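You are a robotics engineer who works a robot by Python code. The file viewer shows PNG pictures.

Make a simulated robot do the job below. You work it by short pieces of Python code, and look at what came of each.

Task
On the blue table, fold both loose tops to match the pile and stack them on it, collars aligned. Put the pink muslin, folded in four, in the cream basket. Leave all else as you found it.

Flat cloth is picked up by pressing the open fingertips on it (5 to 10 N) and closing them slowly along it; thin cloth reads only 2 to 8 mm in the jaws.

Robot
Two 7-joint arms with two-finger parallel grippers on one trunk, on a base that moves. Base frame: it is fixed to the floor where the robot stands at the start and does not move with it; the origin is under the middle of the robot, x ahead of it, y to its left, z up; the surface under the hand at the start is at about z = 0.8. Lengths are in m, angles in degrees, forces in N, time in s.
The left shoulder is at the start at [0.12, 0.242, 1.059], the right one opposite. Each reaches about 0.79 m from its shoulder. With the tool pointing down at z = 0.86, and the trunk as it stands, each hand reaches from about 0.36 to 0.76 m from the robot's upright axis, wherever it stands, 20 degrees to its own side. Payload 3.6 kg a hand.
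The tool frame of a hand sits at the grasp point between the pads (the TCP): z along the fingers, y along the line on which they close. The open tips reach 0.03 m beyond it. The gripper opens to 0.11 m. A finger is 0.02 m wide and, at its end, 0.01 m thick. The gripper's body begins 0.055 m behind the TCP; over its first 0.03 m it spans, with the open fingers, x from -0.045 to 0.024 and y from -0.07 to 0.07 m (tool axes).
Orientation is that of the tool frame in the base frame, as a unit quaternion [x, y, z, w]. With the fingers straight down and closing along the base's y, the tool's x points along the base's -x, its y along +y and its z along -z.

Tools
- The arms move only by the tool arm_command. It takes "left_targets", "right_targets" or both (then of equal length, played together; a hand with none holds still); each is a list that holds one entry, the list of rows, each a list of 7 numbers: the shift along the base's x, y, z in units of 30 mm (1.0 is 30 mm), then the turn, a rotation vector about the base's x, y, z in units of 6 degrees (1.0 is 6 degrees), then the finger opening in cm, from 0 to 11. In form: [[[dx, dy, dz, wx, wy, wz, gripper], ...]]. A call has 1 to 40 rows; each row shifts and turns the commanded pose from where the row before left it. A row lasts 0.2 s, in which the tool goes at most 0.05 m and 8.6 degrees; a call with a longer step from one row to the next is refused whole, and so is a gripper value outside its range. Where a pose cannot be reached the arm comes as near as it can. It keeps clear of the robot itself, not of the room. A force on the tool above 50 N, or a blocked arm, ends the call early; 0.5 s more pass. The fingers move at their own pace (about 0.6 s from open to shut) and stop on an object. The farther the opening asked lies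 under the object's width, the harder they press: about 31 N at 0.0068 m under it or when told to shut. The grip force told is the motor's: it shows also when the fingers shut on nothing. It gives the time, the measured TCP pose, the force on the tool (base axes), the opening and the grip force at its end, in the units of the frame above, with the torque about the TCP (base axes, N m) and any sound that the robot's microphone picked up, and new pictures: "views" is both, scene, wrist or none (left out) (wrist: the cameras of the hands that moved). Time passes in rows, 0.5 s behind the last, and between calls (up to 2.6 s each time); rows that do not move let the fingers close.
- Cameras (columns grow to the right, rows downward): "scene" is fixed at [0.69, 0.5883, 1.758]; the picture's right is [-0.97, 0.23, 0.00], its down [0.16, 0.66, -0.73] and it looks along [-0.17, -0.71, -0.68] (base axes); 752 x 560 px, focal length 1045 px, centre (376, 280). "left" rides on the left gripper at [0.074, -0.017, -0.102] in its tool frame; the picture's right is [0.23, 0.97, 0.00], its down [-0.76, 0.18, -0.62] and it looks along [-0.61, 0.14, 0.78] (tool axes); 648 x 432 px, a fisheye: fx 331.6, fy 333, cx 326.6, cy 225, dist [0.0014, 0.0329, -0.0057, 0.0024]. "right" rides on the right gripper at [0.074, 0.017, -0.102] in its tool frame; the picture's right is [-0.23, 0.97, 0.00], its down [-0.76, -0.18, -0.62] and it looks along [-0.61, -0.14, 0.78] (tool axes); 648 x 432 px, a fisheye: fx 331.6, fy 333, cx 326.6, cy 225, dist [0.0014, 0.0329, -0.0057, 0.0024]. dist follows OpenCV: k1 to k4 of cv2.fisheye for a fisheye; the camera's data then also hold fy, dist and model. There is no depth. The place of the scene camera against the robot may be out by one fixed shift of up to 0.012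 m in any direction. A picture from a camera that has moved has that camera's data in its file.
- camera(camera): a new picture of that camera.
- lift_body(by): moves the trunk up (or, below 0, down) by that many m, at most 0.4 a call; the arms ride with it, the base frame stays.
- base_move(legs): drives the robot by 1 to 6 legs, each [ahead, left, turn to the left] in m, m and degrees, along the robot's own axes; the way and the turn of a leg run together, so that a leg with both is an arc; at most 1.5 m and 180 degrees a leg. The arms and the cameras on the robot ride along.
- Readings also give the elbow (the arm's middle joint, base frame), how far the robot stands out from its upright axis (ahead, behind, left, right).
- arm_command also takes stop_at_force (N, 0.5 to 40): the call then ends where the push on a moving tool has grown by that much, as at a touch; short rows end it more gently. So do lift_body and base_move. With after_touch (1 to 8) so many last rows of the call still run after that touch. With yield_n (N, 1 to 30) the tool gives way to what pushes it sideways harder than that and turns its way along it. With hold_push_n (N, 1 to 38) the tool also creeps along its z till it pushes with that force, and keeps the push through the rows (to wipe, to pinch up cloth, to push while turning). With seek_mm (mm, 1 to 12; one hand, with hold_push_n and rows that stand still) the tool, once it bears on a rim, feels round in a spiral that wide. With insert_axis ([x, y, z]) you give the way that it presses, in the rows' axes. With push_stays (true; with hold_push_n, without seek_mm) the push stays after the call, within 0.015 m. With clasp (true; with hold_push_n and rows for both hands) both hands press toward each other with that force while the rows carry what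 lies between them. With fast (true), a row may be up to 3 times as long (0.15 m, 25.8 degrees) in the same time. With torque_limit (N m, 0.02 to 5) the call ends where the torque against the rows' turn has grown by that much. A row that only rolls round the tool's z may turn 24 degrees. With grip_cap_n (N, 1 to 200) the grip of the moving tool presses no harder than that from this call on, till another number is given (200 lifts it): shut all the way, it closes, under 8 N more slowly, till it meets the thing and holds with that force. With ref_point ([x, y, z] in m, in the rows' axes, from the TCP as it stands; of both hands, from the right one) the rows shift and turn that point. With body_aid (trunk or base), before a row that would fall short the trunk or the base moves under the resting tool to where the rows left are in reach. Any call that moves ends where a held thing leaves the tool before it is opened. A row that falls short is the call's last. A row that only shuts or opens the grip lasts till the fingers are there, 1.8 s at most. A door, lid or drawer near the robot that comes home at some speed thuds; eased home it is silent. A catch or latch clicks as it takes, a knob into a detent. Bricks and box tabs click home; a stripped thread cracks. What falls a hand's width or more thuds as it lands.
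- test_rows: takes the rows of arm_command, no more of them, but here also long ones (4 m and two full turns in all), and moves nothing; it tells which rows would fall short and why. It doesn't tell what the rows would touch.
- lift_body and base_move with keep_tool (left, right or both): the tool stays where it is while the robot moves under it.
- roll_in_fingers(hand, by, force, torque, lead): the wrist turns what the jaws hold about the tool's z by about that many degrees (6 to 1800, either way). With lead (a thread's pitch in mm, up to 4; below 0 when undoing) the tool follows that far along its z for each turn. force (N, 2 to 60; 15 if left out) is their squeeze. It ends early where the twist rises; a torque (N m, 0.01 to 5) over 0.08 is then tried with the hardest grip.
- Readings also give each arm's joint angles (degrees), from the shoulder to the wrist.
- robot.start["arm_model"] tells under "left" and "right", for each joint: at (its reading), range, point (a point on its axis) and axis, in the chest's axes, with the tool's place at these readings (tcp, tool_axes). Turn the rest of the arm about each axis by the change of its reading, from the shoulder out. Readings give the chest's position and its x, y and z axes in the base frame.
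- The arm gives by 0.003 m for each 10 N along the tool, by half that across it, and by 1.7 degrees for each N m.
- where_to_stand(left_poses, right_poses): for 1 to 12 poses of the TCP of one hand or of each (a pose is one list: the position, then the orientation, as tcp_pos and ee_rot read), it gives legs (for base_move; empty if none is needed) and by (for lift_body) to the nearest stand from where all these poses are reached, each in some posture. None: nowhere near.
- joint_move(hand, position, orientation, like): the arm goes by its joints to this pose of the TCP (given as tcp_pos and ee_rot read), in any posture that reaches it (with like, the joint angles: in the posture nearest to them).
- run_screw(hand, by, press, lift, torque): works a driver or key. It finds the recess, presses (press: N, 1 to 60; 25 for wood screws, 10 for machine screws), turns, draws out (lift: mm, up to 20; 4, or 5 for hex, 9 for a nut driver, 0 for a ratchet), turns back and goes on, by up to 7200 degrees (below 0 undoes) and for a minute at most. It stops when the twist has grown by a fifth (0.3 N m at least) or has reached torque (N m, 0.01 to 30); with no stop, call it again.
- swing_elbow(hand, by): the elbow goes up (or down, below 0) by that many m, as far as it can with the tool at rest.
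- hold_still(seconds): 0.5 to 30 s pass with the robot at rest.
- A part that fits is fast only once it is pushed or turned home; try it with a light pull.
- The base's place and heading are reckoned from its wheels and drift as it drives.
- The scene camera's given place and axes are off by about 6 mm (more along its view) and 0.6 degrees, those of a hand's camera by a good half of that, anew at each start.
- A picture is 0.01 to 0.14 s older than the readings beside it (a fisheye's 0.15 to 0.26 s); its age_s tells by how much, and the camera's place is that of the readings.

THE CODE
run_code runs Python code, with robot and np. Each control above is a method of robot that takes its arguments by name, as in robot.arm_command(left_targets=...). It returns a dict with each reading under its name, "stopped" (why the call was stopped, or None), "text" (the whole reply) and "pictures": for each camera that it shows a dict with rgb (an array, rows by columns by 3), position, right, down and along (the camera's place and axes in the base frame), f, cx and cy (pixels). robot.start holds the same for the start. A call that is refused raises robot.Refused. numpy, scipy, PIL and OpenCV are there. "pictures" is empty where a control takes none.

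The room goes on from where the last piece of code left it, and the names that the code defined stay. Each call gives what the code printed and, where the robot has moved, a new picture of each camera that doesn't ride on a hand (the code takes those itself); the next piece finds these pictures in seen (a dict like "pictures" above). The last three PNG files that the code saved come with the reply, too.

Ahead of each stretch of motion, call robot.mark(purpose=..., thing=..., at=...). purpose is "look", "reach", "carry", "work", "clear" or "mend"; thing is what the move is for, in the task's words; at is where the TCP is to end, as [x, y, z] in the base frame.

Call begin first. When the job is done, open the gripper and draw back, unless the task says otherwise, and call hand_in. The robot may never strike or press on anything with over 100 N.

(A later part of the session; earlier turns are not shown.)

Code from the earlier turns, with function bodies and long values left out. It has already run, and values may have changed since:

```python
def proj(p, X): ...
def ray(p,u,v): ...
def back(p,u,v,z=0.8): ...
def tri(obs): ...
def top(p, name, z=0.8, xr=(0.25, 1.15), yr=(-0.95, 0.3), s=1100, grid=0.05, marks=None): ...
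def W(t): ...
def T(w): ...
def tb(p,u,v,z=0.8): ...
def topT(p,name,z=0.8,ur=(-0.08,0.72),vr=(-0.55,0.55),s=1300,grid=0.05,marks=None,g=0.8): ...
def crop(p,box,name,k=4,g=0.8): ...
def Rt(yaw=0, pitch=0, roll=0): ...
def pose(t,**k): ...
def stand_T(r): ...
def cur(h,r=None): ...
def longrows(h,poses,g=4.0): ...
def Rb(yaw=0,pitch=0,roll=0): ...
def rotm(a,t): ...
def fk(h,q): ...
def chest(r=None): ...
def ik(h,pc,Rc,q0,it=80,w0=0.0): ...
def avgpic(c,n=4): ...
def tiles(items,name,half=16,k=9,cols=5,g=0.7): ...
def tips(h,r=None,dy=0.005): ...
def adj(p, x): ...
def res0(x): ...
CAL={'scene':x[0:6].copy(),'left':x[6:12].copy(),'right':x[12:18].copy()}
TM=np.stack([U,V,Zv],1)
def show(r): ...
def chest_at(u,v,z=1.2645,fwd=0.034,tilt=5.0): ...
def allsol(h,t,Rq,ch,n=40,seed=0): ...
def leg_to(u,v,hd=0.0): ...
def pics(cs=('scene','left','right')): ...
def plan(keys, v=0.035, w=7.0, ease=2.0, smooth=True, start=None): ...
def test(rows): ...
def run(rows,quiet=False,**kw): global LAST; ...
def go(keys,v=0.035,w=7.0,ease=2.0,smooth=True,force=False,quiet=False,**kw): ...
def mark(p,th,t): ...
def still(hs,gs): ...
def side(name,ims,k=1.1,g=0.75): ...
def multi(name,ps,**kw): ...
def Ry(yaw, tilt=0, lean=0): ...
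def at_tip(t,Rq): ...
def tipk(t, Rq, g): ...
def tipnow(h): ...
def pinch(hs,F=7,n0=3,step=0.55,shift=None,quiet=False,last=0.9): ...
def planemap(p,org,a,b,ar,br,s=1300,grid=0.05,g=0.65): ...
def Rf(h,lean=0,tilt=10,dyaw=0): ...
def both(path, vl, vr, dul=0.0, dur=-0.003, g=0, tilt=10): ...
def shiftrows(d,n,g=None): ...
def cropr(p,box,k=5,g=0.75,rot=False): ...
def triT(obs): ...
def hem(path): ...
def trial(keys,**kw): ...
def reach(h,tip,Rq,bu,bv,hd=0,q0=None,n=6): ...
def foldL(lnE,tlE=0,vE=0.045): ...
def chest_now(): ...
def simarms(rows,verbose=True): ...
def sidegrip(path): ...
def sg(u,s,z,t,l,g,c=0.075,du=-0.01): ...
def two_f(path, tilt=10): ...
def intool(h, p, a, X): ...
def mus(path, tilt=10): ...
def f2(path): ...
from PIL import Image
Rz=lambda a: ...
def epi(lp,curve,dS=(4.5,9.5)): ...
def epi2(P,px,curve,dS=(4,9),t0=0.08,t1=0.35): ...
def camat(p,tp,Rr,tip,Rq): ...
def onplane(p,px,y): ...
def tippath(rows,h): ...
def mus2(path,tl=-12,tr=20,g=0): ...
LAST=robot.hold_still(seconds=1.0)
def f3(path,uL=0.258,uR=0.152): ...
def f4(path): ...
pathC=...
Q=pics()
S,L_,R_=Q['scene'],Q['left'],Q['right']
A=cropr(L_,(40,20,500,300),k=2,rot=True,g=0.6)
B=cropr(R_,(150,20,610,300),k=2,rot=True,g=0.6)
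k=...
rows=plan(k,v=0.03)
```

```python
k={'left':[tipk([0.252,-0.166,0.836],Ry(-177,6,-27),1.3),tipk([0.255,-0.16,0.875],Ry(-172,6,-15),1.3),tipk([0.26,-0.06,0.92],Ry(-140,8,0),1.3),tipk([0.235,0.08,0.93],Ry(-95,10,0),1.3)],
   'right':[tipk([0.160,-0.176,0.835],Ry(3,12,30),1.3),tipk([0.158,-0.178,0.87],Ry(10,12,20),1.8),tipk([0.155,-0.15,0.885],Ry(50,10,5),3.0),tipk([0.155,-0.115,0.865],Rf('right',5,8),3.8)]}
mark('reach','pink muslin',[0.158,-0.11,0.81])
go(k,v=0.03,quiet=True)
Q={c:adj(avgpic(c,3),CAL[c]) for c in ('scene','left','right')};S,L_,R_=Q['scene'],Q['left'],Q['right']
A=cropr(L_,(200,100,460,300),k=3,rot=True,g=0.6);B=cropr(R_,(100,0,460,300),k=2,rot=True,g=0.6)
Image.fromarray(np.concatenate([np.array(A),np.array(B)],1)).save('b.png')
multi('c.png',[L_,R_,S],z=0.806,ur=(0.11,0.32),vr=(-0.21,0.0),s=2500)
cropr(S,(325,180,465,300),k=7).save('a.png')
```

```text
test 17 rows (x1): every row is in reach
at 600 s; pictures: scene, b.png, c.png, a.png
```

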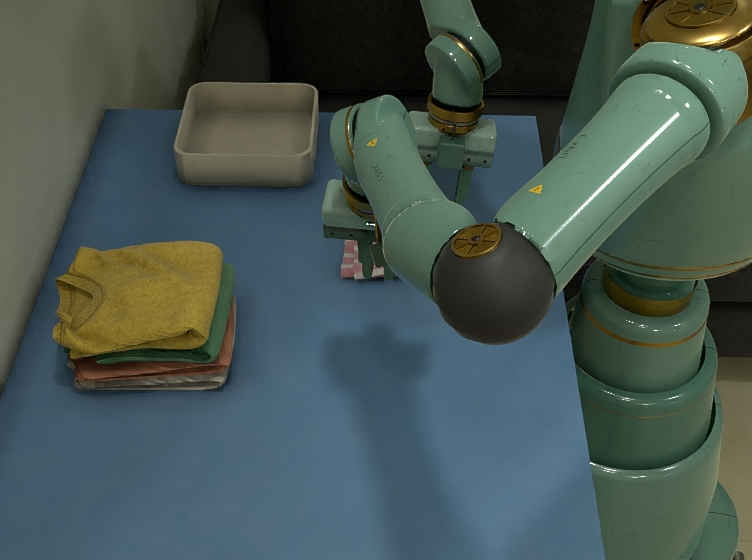

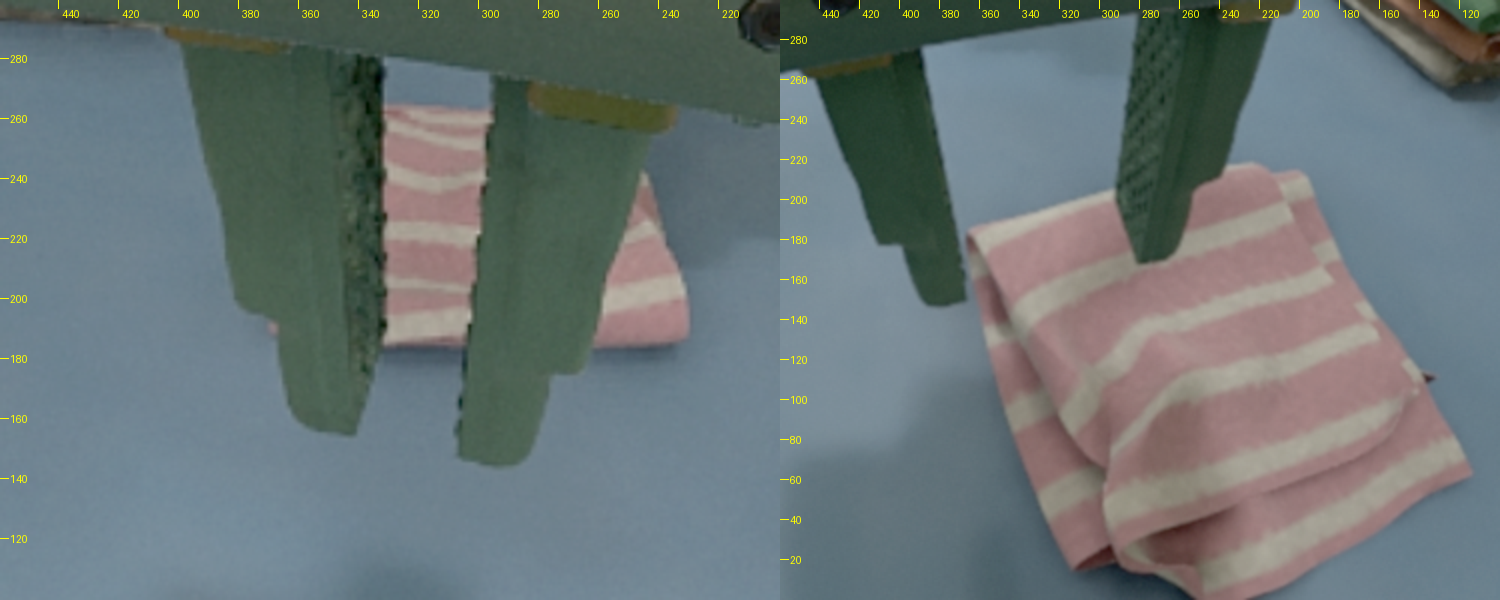

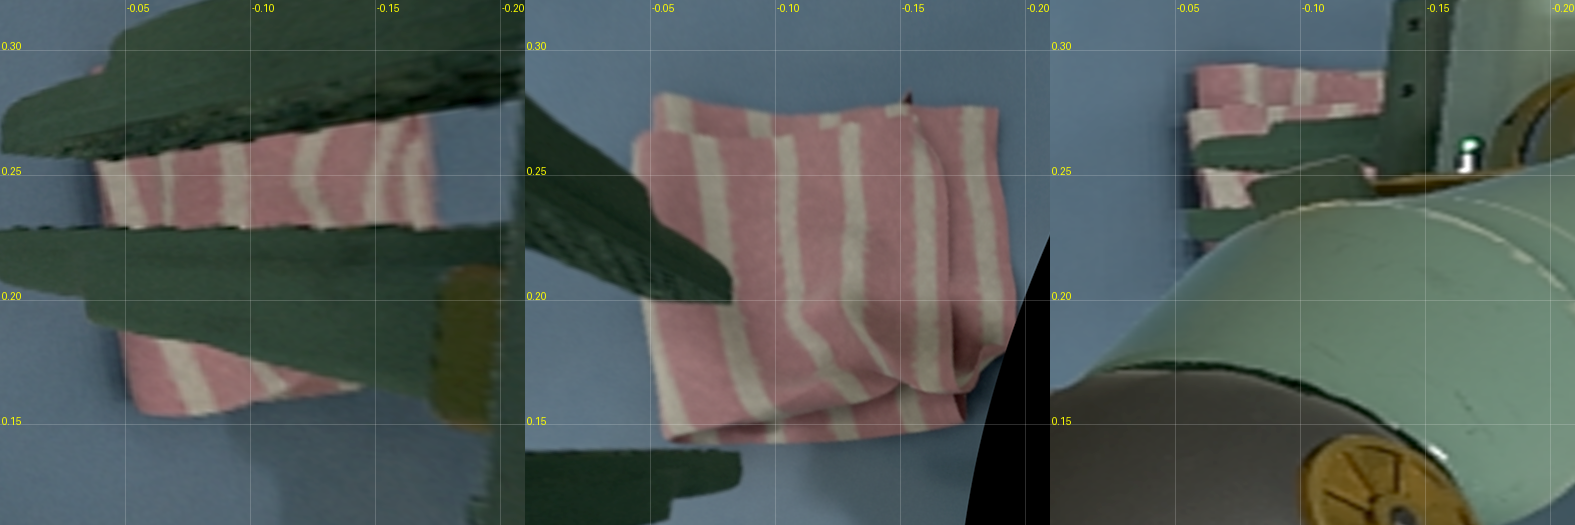

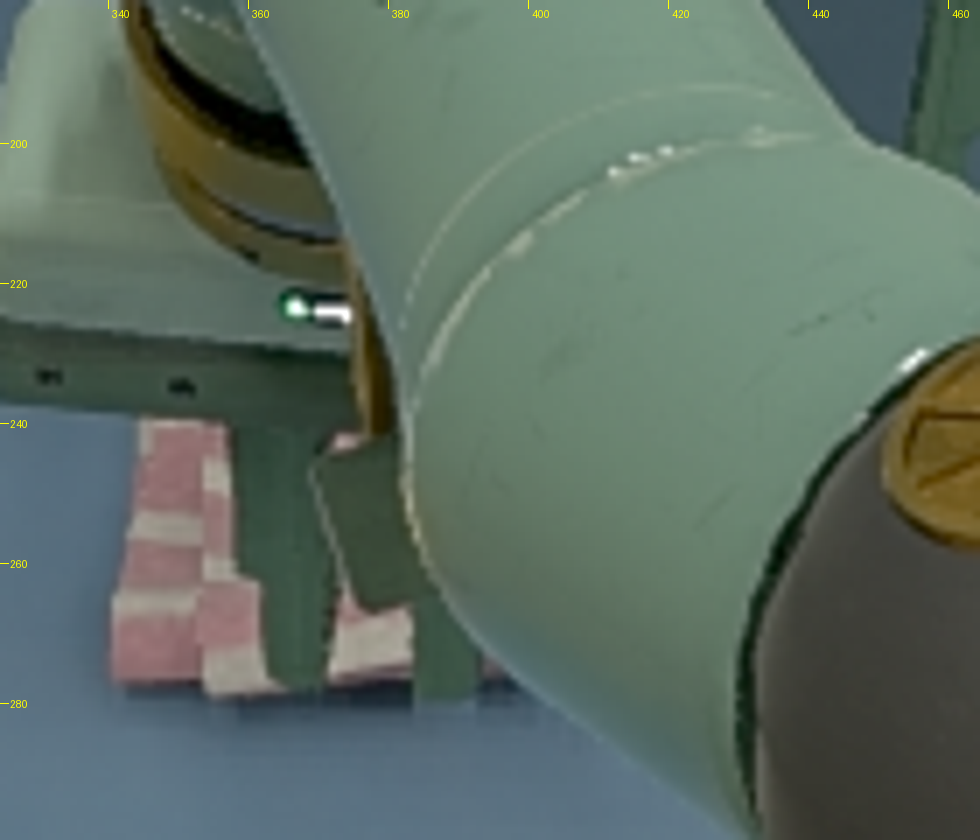

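```python
Rq=Rf('right',12,6)
go({'right':[tipk([0.158,-0.109,0.835],Rq,4.0),tipk([0.1605,-0.108,0.812],Rq,4.0)]},v=0.018,quiet=True)
Q=pics(('right','scene'));S,R_=Q['scene'],Q['right']
cropr(R_,(160,0,460,300),k=3,rot=True,g=0.6).save('b.png')
multi('c.png',[R_],z=0.805,ur=(0.11,0.24),vr=(-0.19,-0.03),s=5000,grid=0.01)
```

```text
test 6 rows (x1): every row is in reach
at 601 s; pictures: scene, b.png, c.png
```

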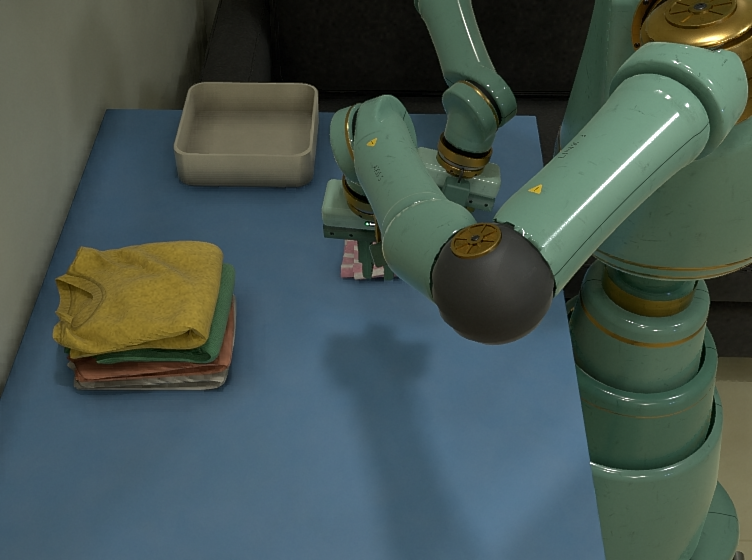

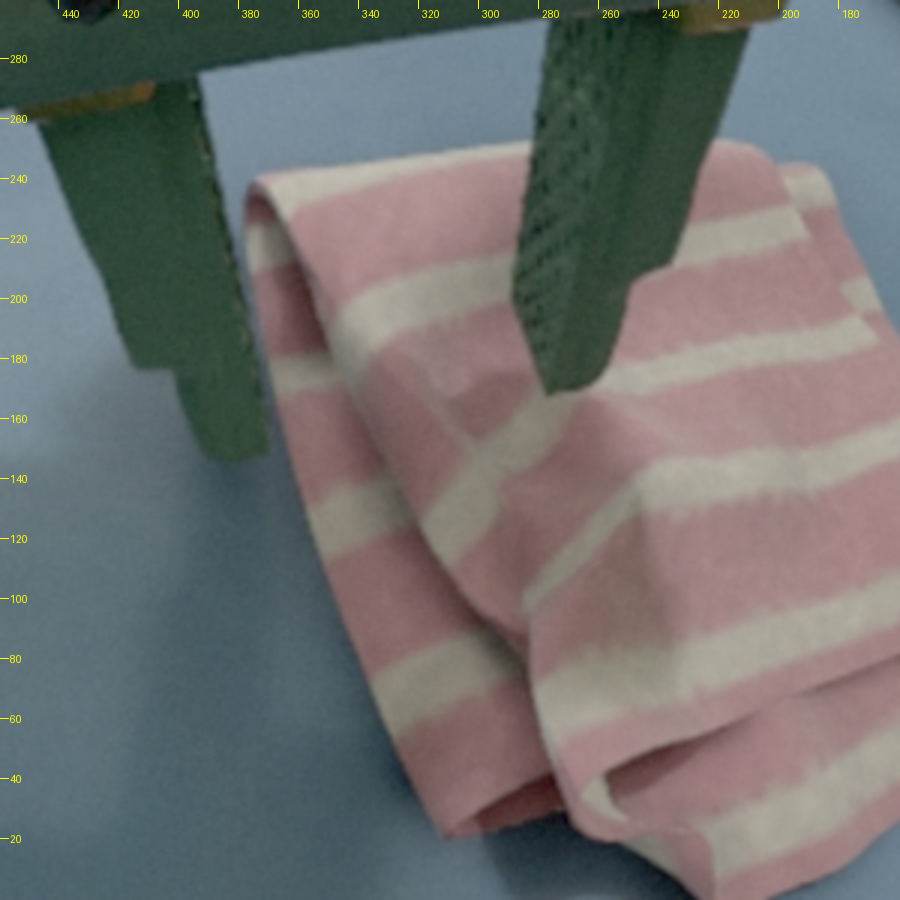

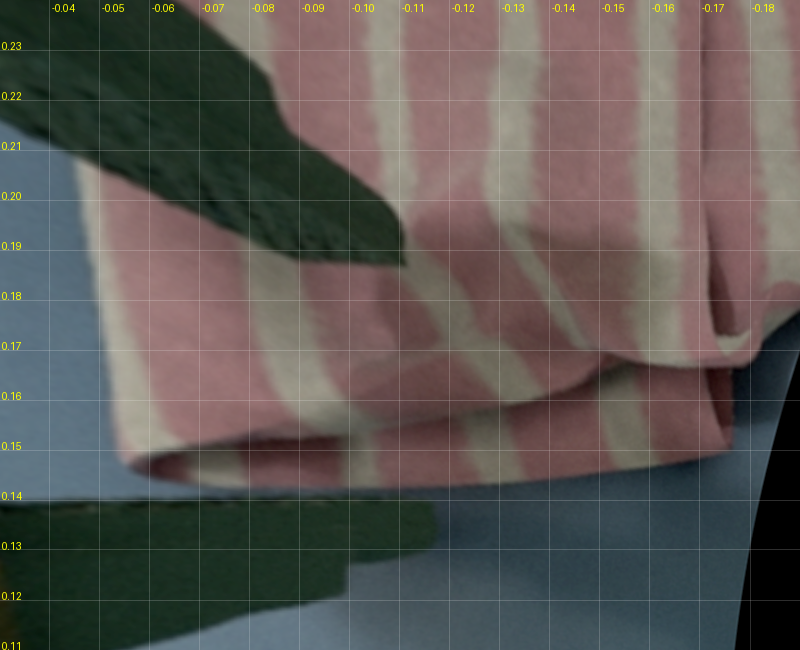

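```python
r=pinch(['right'],F=7,shift={'right':[-0.008,0,0]},quiet=True)
Q=pics(('right','scene','left'));S,R_=Q['scene'],Q['right']
cropr(R_,(160,0,460,300),k=3,rot=True,g=0.6).save('b.png')
```

```text
{'right': (0.002, 26.9, array([ 0.1556, -0.1064,  0.8021]))}
at 604 s; pictures: scene, b.png
```

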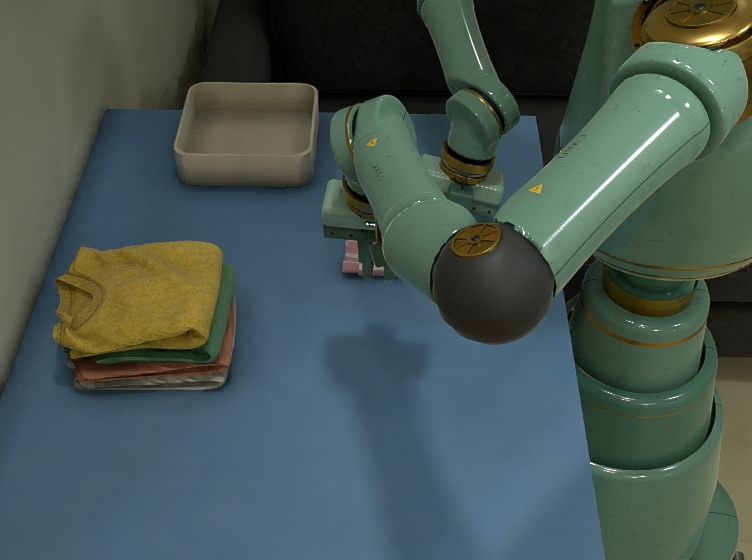

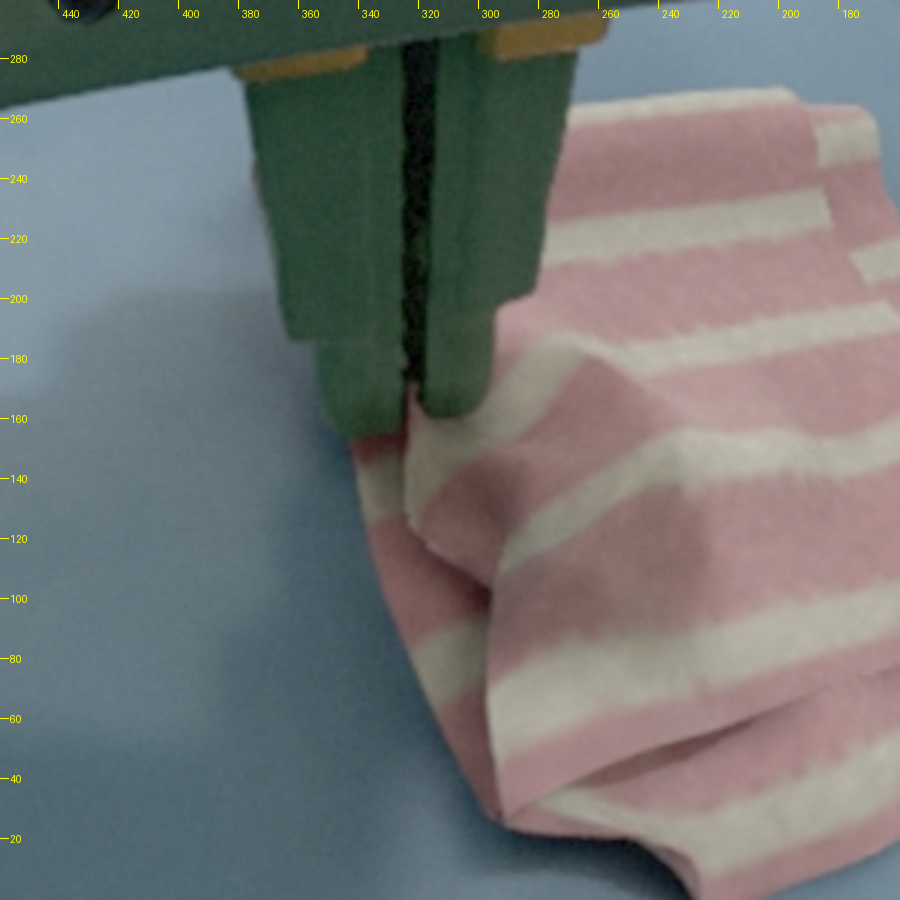

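```python
mark('mend','pink muslin',[0.16,-0.06,0.803])
k={'right':[tipk([0.152,-0.108,0.815],Rf('right',12,8),1.6),tipk([0.152,-0.122,0.84],Rf('right',12,16),3.0),tipk([0.155,-0.135,0.86],Rf('right',12,22),4.0)],
   'left':[tipk([0.22,0.05,0.915],Ry(-115,10,4),1.6),tipk([0.19,-0.01,0.88],Ry(-150,6,15),2.4),tipk([0.165,-0.048,0.845],Ry(-175,0,22),3.0)]}
rows=plan(k,v=0.025);simarms(rows);test(rows)
k2={h:k[h]+[x] for h,x in (('left',tipk([0.162,-0.06,0.808],Ry(-175,0,22),3.0)),('right',k['right'][-1]))}
k2={h:k2[h]+[x] for h,x in (('left',tipk([0.165,-0.065,0.855],Ry(-175,0,32),0)),('right',tipk([0.16,-0.11,0.806],Rf('right',10,20),4.0)))}
rows=plan(k2,v=0.025);simarms(rows);test(rows)
```

```text
min arm-arm 0.111 at row 14 [ 0.16 -0.04  0.87] [ 0.15 -0.15  0.89]
test 14 rows (x1): every row is in reach
min arm-arm 0.081 at row 17 [ 0.16 -0.05  0.87] [ 0.15 -0.12  0.84]
test 18 rows (x1): every row is in reach
at 604 s; pictures: scene
```

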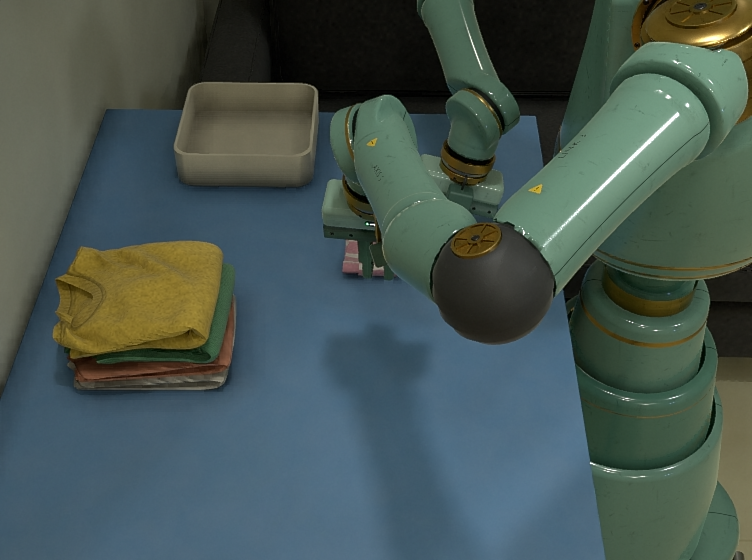

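```python
run({'right':[[0,0,0.1,0,0,0,1.3]]},quiet=True)
k['right'][0]=tipk([0.152,-0.108,0.818],Rf('right',12,8),1.6)
go(k,v=0.025,quiet=True)
Q=pics();S,L_,R_=Q['scene'],Q['left'],Q['right']
A=cropr(L_,(200,0,560,300),k=2,rot=True,g=0.6);B=cropr(R_,(100,0,460,300),k=2,rot=True,g=0.6)
Image.fromarray(np.concatenate([np.array(A),np.array(B)],1)).save('b.png')
multi('c.png',[L_,R_,S],z=0.808,ur=(0.11,0.32),vr=(-0.21,0.0),s=2500)
```

```text
test 14 rows (x1): every row is in reach
at 607 s; pictures: scene, b.png, c.png
```

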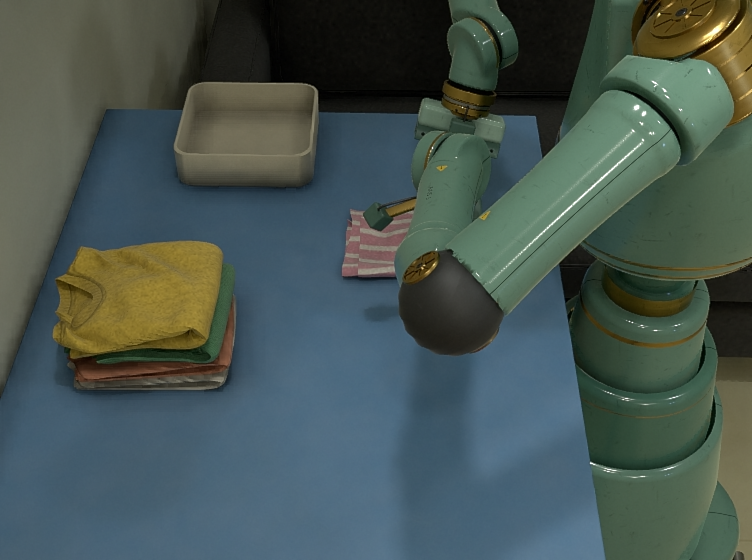

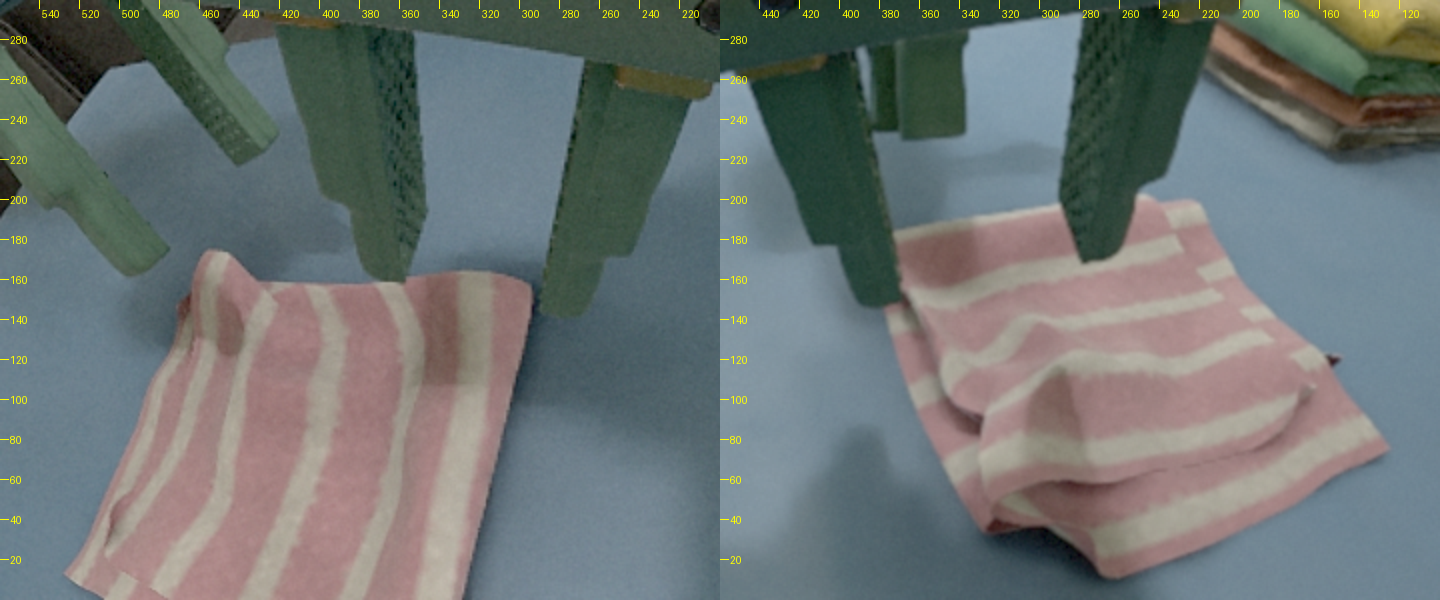

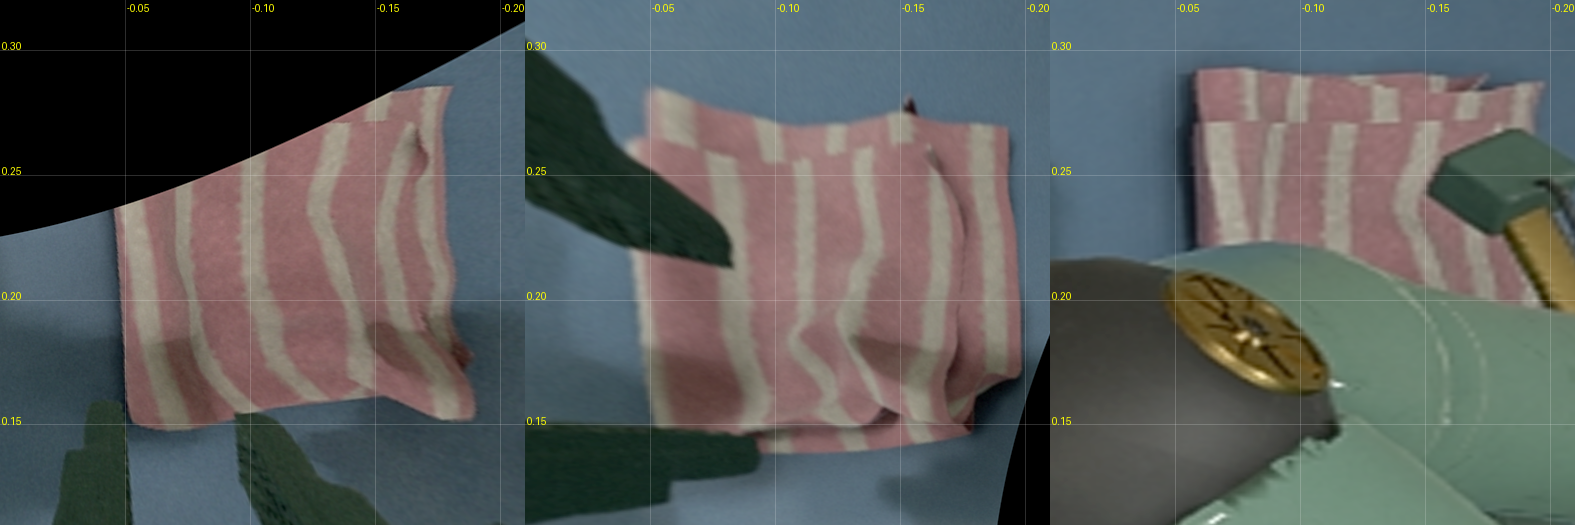

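```python
Rq=Ry(-176,0,20)
go({'left':[tipk([0.167,-0.056,0.828],Rq,3.0),tipk([0.167,-0.0625,0.8135],Rq,3.0)]},v=0.015,quiet=True)
r=pinch(['left'],F=6,n0=2,shift={'left':[0,0.005,0]},quiet=True)
Q=pics();S,L_,R_=Q['scene'],Q['left'],Q['right']
A=cropr(L_,(200,0,560,300),k=2,rot=True,g=0.6);B=cropr(R_,(100,0,460,300),k=2,rot=True,g=0.6)
Image.fromarray(np.concatenate([np.array(A),np.array(B)],1)).save('b.png')
```

```text
test 5 rows (x1): every row is in reach
{'left': (0.0029, 31.0, array([ 0.1678, -0.0638,  0.8026]))}
at 612 s; pictures: scene, b.png
```

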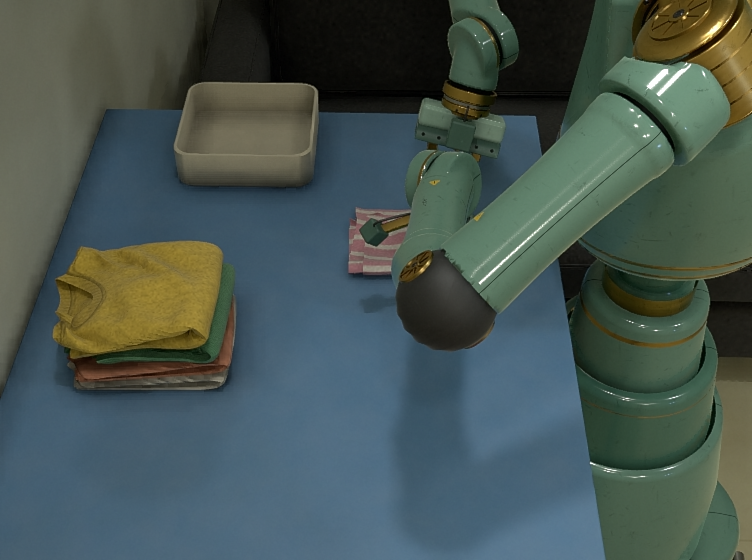

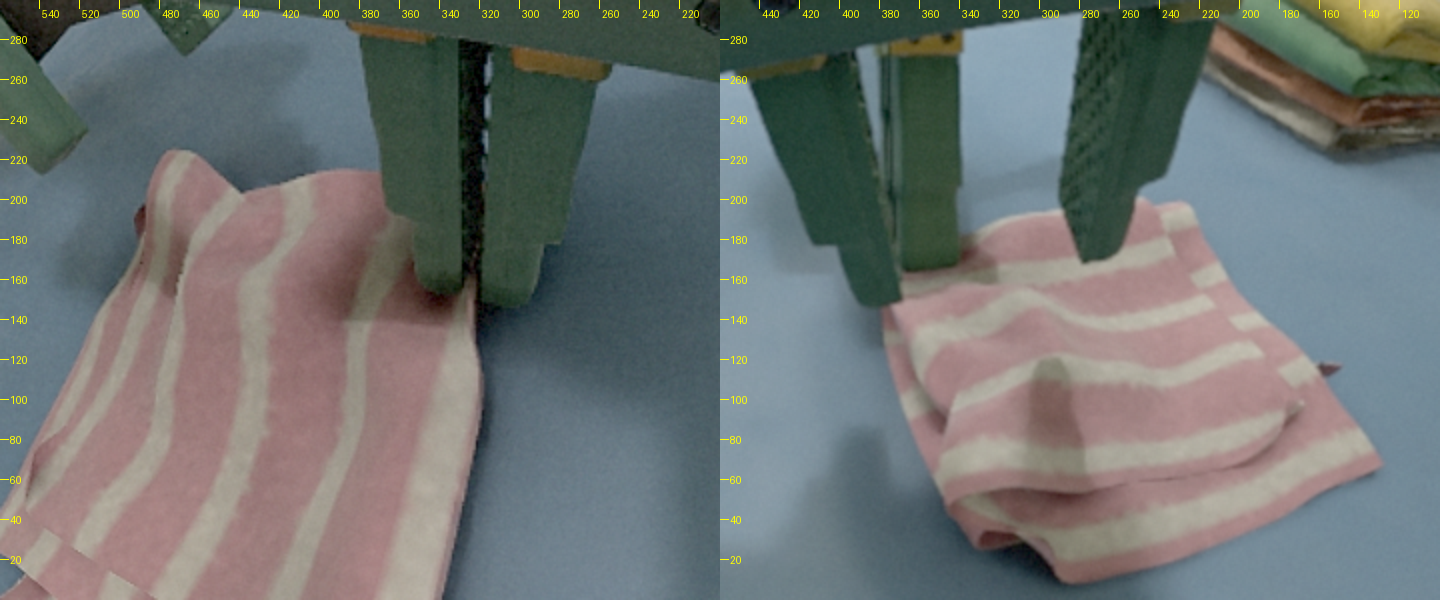

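```python
k={'left':[tipk([0.174,-0.068,0.856],Ry(-176,0,30),0)],'right':[tipk([0.150,-0.132,0.85],Rf('right',15,22),4.2)]}
simarms(plan(k,v=0.015))
go(k,v=0.015,quiet=True);print(LAST['left_grip_width'])
Q=pics();S,L_,R_=Q['scene'],Q['left'],Q['right']
A=cropr(L_,(200,0,560,300),k=3,rot=True,g=0.6);B=cropr(R_,(160,0,460,300),k=3,rot=True,g=0.6)
Image.fromarray(np.concatenate([np.array(A),np.array(B)],1)).save('b.png')
multi('c.png',[L_,R_],z=0.805,ur=(0.11,0.30),vr=(-0.21,0.0),s=3500,grid=0.01)
```

```text
min arm-arm 0.095 at row 5 [ 0.17 -0.05  0.88] [ 0.14 -0.14  0.88]
test 6 rows (x1): every row is in reach
0.0017
at 614 s; pictures: scene, b.png, c.png
```

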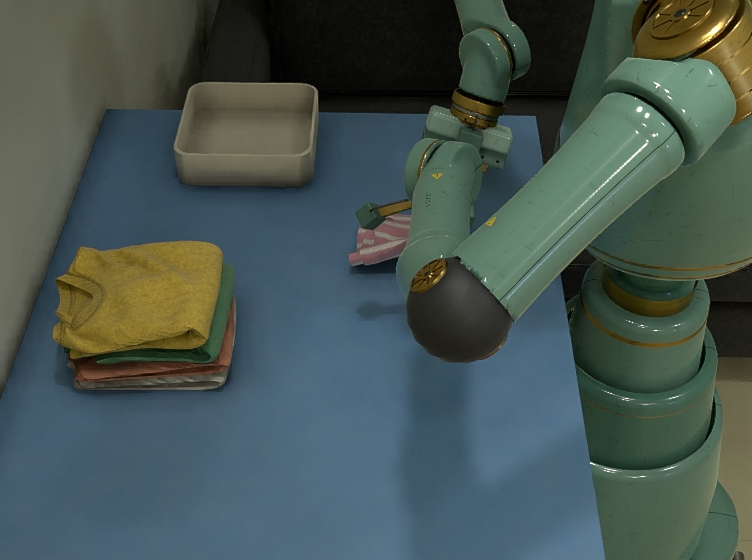

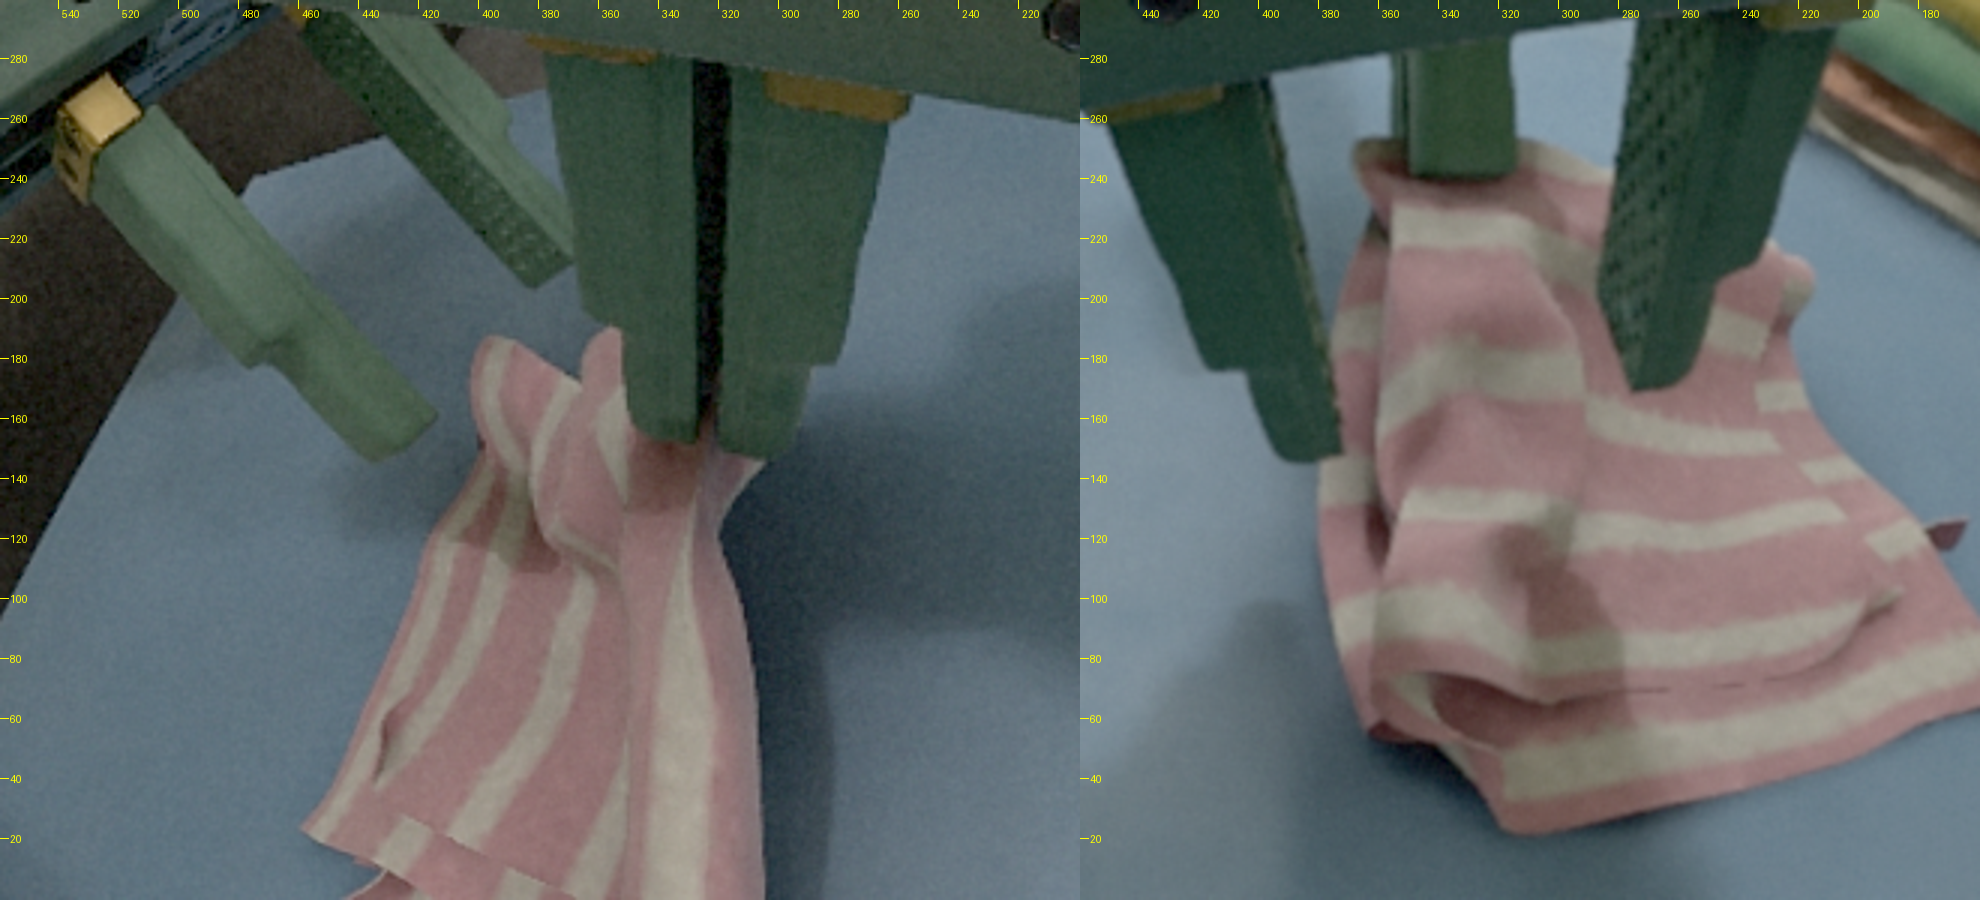

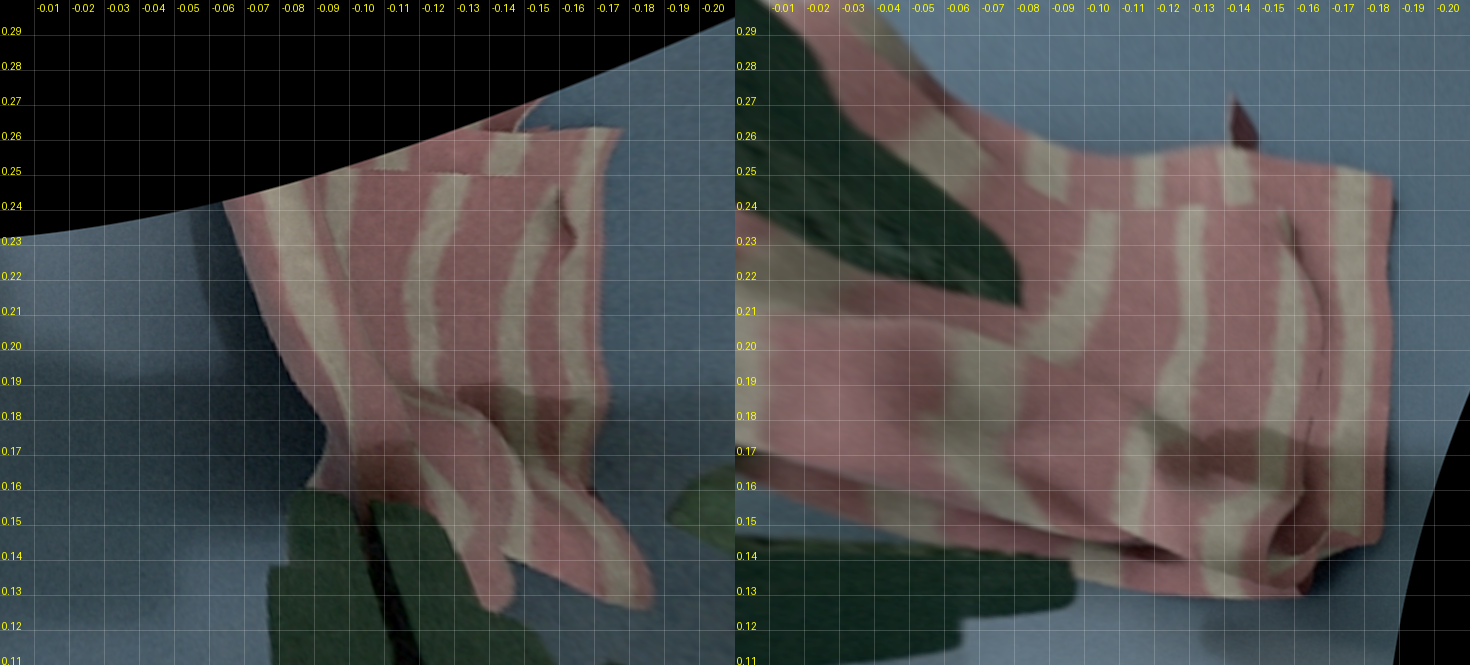

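```python
tpR,RrR=cur('right');tpL,RrL=cur('left')
for nm,pt in (('near+x',[0.01,0.021,0.03]),('near-x',[-0.01,0.021,0.03]),('far+x',[0.01,-0.021,0.03]),('far-x',[-0.01,-0.021,0.03])):
    X=tpR+RrR.apply(pt);print(nm,T(X).round(3),proj(L_,X).round(1))
for nm,pt in (('a',[0.01,0.011,0.03]),('b',[-0.01,0.011,0.03])):
    X=tpL+RrL.apply(pt);print(nm,T(X).round(3),proj(R_,X).round(1))
print(T(R_['position']),T(L_['position']))
for ln in (25,35,45):
    print(ln,trial({'right':[tipk([0.125,-0.12,0.84],Rf('right',ln,22),3.4),tipk([0.15,-0.108,0.818],Rf('right',ln,22),3.4)]}))
cropr(L_,(330,100,450,230),k=8,rot=True,g=0.6).save('a.png')
cropr(R_,(290,30,400,260),k=5,rot=True,g=0.6).save('b.png')
```

```text
near+x [ 0.13  -0.138  0.842] [384.1 215.6]
near-x [ 0.13  -0.12   0.849] [369.5 225.8]
far+x [ 0.171 -0.142  0.852] [423.2 171.7]
far-x [ 0.171 -0.124  0.859] [410.8 179.1]
a [ 0.184 -0.075  0.859] [301.8 242.5]
b [ 0.164 -0.076  0.859] [331.5 241.9]
[ 0.0999 -0.2481  0.9351] [0.2392 0.0131 0.9608]
test 5 rows (x1): right hand would fall short: row 3 (row 3: the arm would meet the robot's body; short by 0.013 m and 4.0 degrees; another posture of the arm reaches the last pose; with body_aid the robot looks for a place from which the rows are in reach)
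25 False
test 6 rows (x1): right hand would fall short: row 3, 4 (row 3: the arm would meet the robot's body; short by 0.012 m and 7.0 degrees; the last pose is in reach with the trunk moved by 0.05 m; with body_aid the robot looks for a place from which the rows are in reach)
35 False
test 8 rows (x1): right hand would fall short: row 3, 4, 5, 6 (row 3: the arm would meet the robot's body; short by 0.009 m and 5.0 degrees; the last pose is in reach with the trunk moved by 0.05 m; with body_aid the robot looks for a place from which the rows are in reach)
45 False
at 614 s; pictures: scene, a.png, b.png
```

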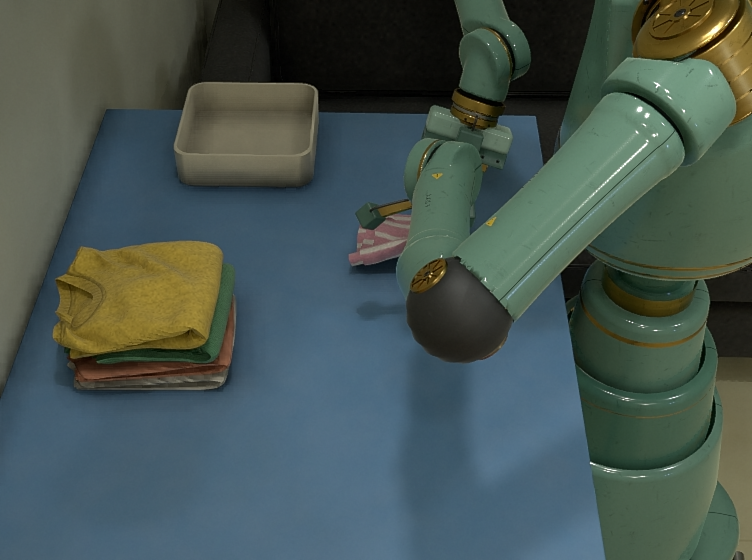

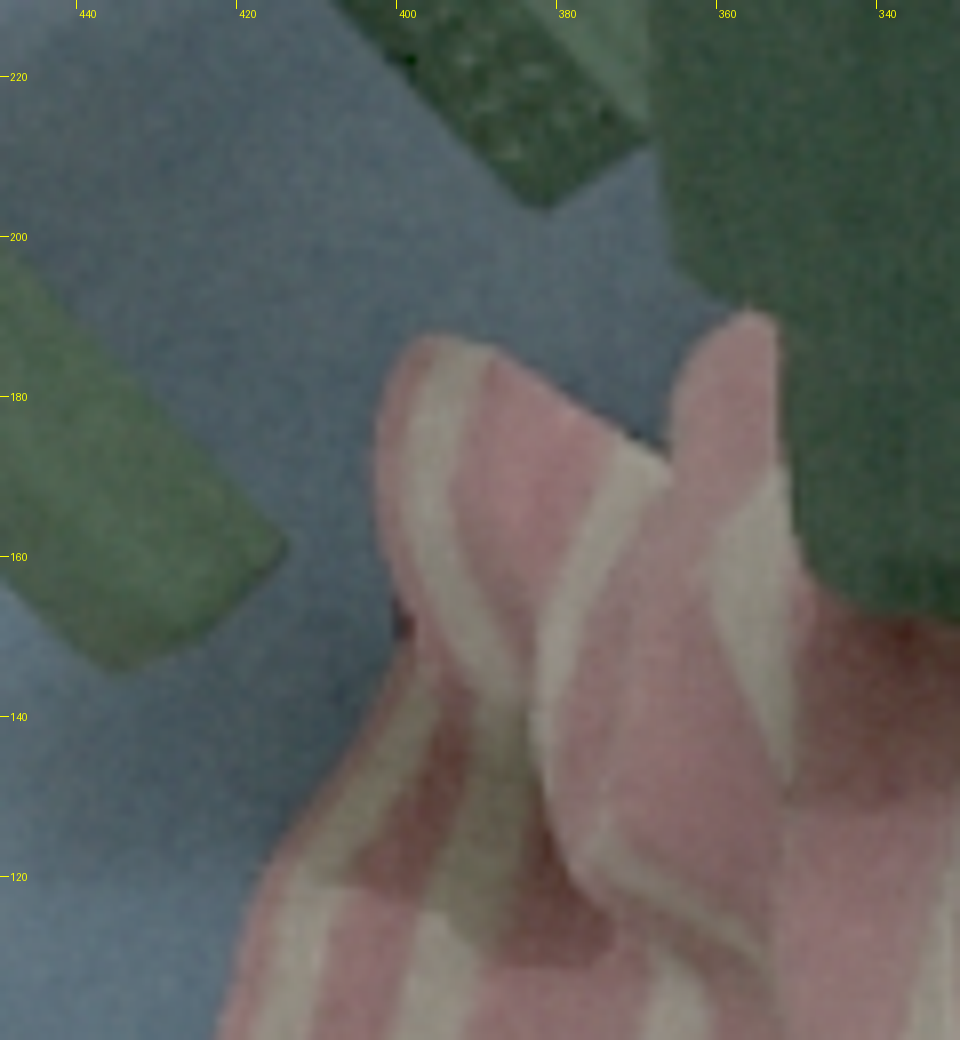

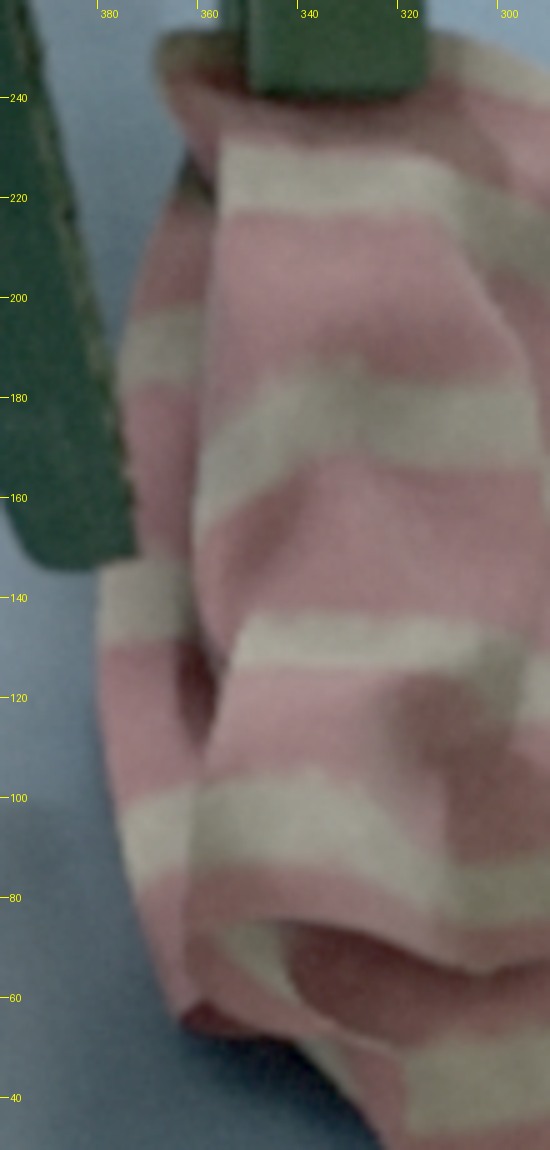

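```python
Lc=dict(L_);Lc['position']=np.asarray(L_['position'])+TM@np.array([-0.009,-0.002,0])
print(proj(Lc,tpR+RrR.apply([0.01,0.021,0.03])))
for nm,rp,lp in (('top1',(361,93),(392,186)),('top2',(353,130),(369,173)),('hump',(360,150),(356,190)),('top3',(360,163),(352,175)),('st2in',(297,130),(380,128)),('st3in',(293,172),(373,122))):
    X,r=triT([(R_,*rp),(Lc,*lp)]);print(nm,X,np.round(r,1).tolist())
for nm,rp in (('low0',(363,56)),('low1',(375,89)),('low2',(380,138)),('low3',(375,189)),('low4',(362,224))):
    print(nm,[tb(R_,*rp,z).round(3).tolist() for z in (0.805,0.812,0.82,0.83,0.84)])
for ln,tl in ((15,20),(20,18),(25,15),(25,10),(30,10)):
    print(ln,tl,trial({'right':[tipk([0.14,-0.118,0.835],Rf('right',ln,tl),3.6),tipk([0.148,-0.108,0.812],Rf('right',ln,tl),3.6)]}))
```

```text
[386.9829 204.887 ]
top1 [ 0.1317 -0.1562  0.8243] [[-1.8, -0.5], [-0.6, 0.9]]
top2 [ 0.1417 -0.1314  0.8225] [[-1.4, -0.4], [-0.6, 0.9]]
hump [ 0.1367 -0.1206  0.8288] [[5.0, 2.0], [2.3, -3.8]]
top3 [ 0.143  -0.1123  0.8283] [[-3.1, -1.2], [-1.5, 2.5]]
st2in [ 0.1727 -0.1308  0.818 ] [[0.0, 0.0], [0.0, -0.0]]
st3in [ 0.1808 -0.1109  0.8311] [[-0.5, -0.1], [-0.4, 0.4]]
low0 [[0.13, -0.162, 0.805], [0.128, -0.167, 0.812], [0.127, -0.172, 0.82], [0.124, -0.179, 0.83], [0.122, -0.185, 0.84]]
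low1 [[0.129, -0.141, 0.805], [0.127, -0.147, 0.812], [0.126, -0.154, 0.82], [0.123, -0.162, 0.83], [0.121, -0.17, 0.84]]
low2 [[0.133, -0.104, 0.805], [0.132, -0.112, 0.812], [0.129, -0.121, 0.82], [0.127, -0.132, 0.83], [0.124, -0.143, 0.84]]
low3 [[0.147, -0.05, 0.805], [0.144, -0.06, 0.812], [0.141, -0.073, 0.82], [0.138, -0.088, 0.83], [0.134, -0.103, 0.84]]
low4 [[0.168, 0.005, 0.805], [0.165, -0.008, 0.812], [0.16, -0.024, 0.82], [0.155, -0.043, 0.83], [0.15, -0.063, 0.84]]
test 4 rows (x1): every row is in reach
15 20 True
test 4 rows (x1): every row is in reach
20 18 True
test 5 rows (x1): right hand would fall short: row 3 (row 3: the arm would meet the robot's body; short by 0.011 m and 4.0 degrees; the last pose is in reach with the trunk moved by 0.05 m; with body_aid the robot looks for a place from which the rows are in reach)
25 15 False
test 6 rows (x1): right hand would fall short: row 3, 4 (row 3: the arm would meet the robot's body; short by 0.005 m and 3.0 degrees; the last pose is in reach with the trunk moved by 0.05 m; with body_aid the robot looks for a place from which the rows are in reach)
25 10 False
test 6 rows (x1): right hand would fall short: row 3, 4 (row 3: the arm would meet the robot's body; short by 0.007 m and 5.0 degrees; the last pose is in reach with the trunk moved by 0.05 m; with body_aid the robot looks for a place from which the rows are in reach)
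30 10 False
at 614 s; pictures: scene
```

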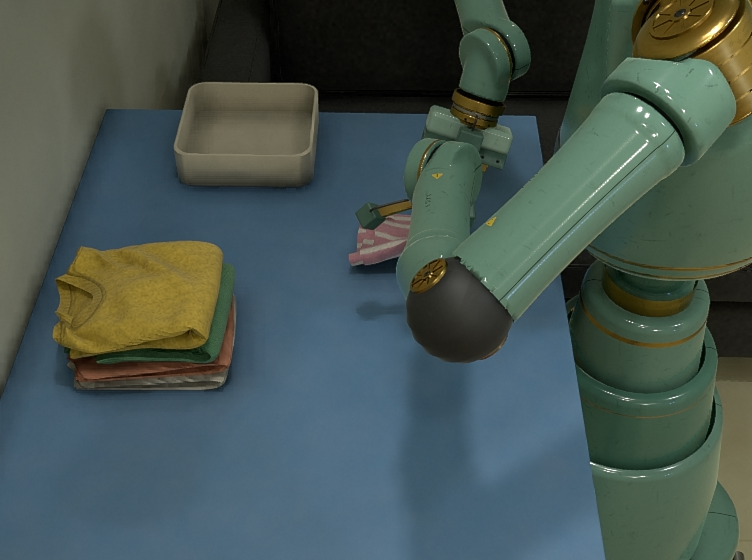

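```python
Rq=Rf('right',20,18)
k={'right':[tipk([0.136,-0.112,0.836],Rf('right',19,19),3.4),tipk([0.143,-0.103,0.8145],Rq,3.2)]}
simarms(plan(k,v=0.012))
go(k,v=0.012,quiet=True);print(LAST['right_force'],LAST['left_grip_width'])
Q=pics();S,L_,R_=Q['scene'],Q['left'],Q['right']
A=cropr(L_,(260,0,520,300),k=3,rot=True,g=0.6);B=cropr(R_,(160,0,460,300),k=3,rot=True,g=0.6)
Image.fromarray(np.concatenate([np.array(A),np.array(B)],1)).save('b.png')
```

```text
min arm-arm 0.082 at row 7 [ 0.17 -0.05  0.88] [ 0.13 -0.11  0.84]
test 7 rows (x1): every row is in reach
[-0.3, -0.8, 1.7] 0.0017
at 616 s; pictures: scene, b.png
```

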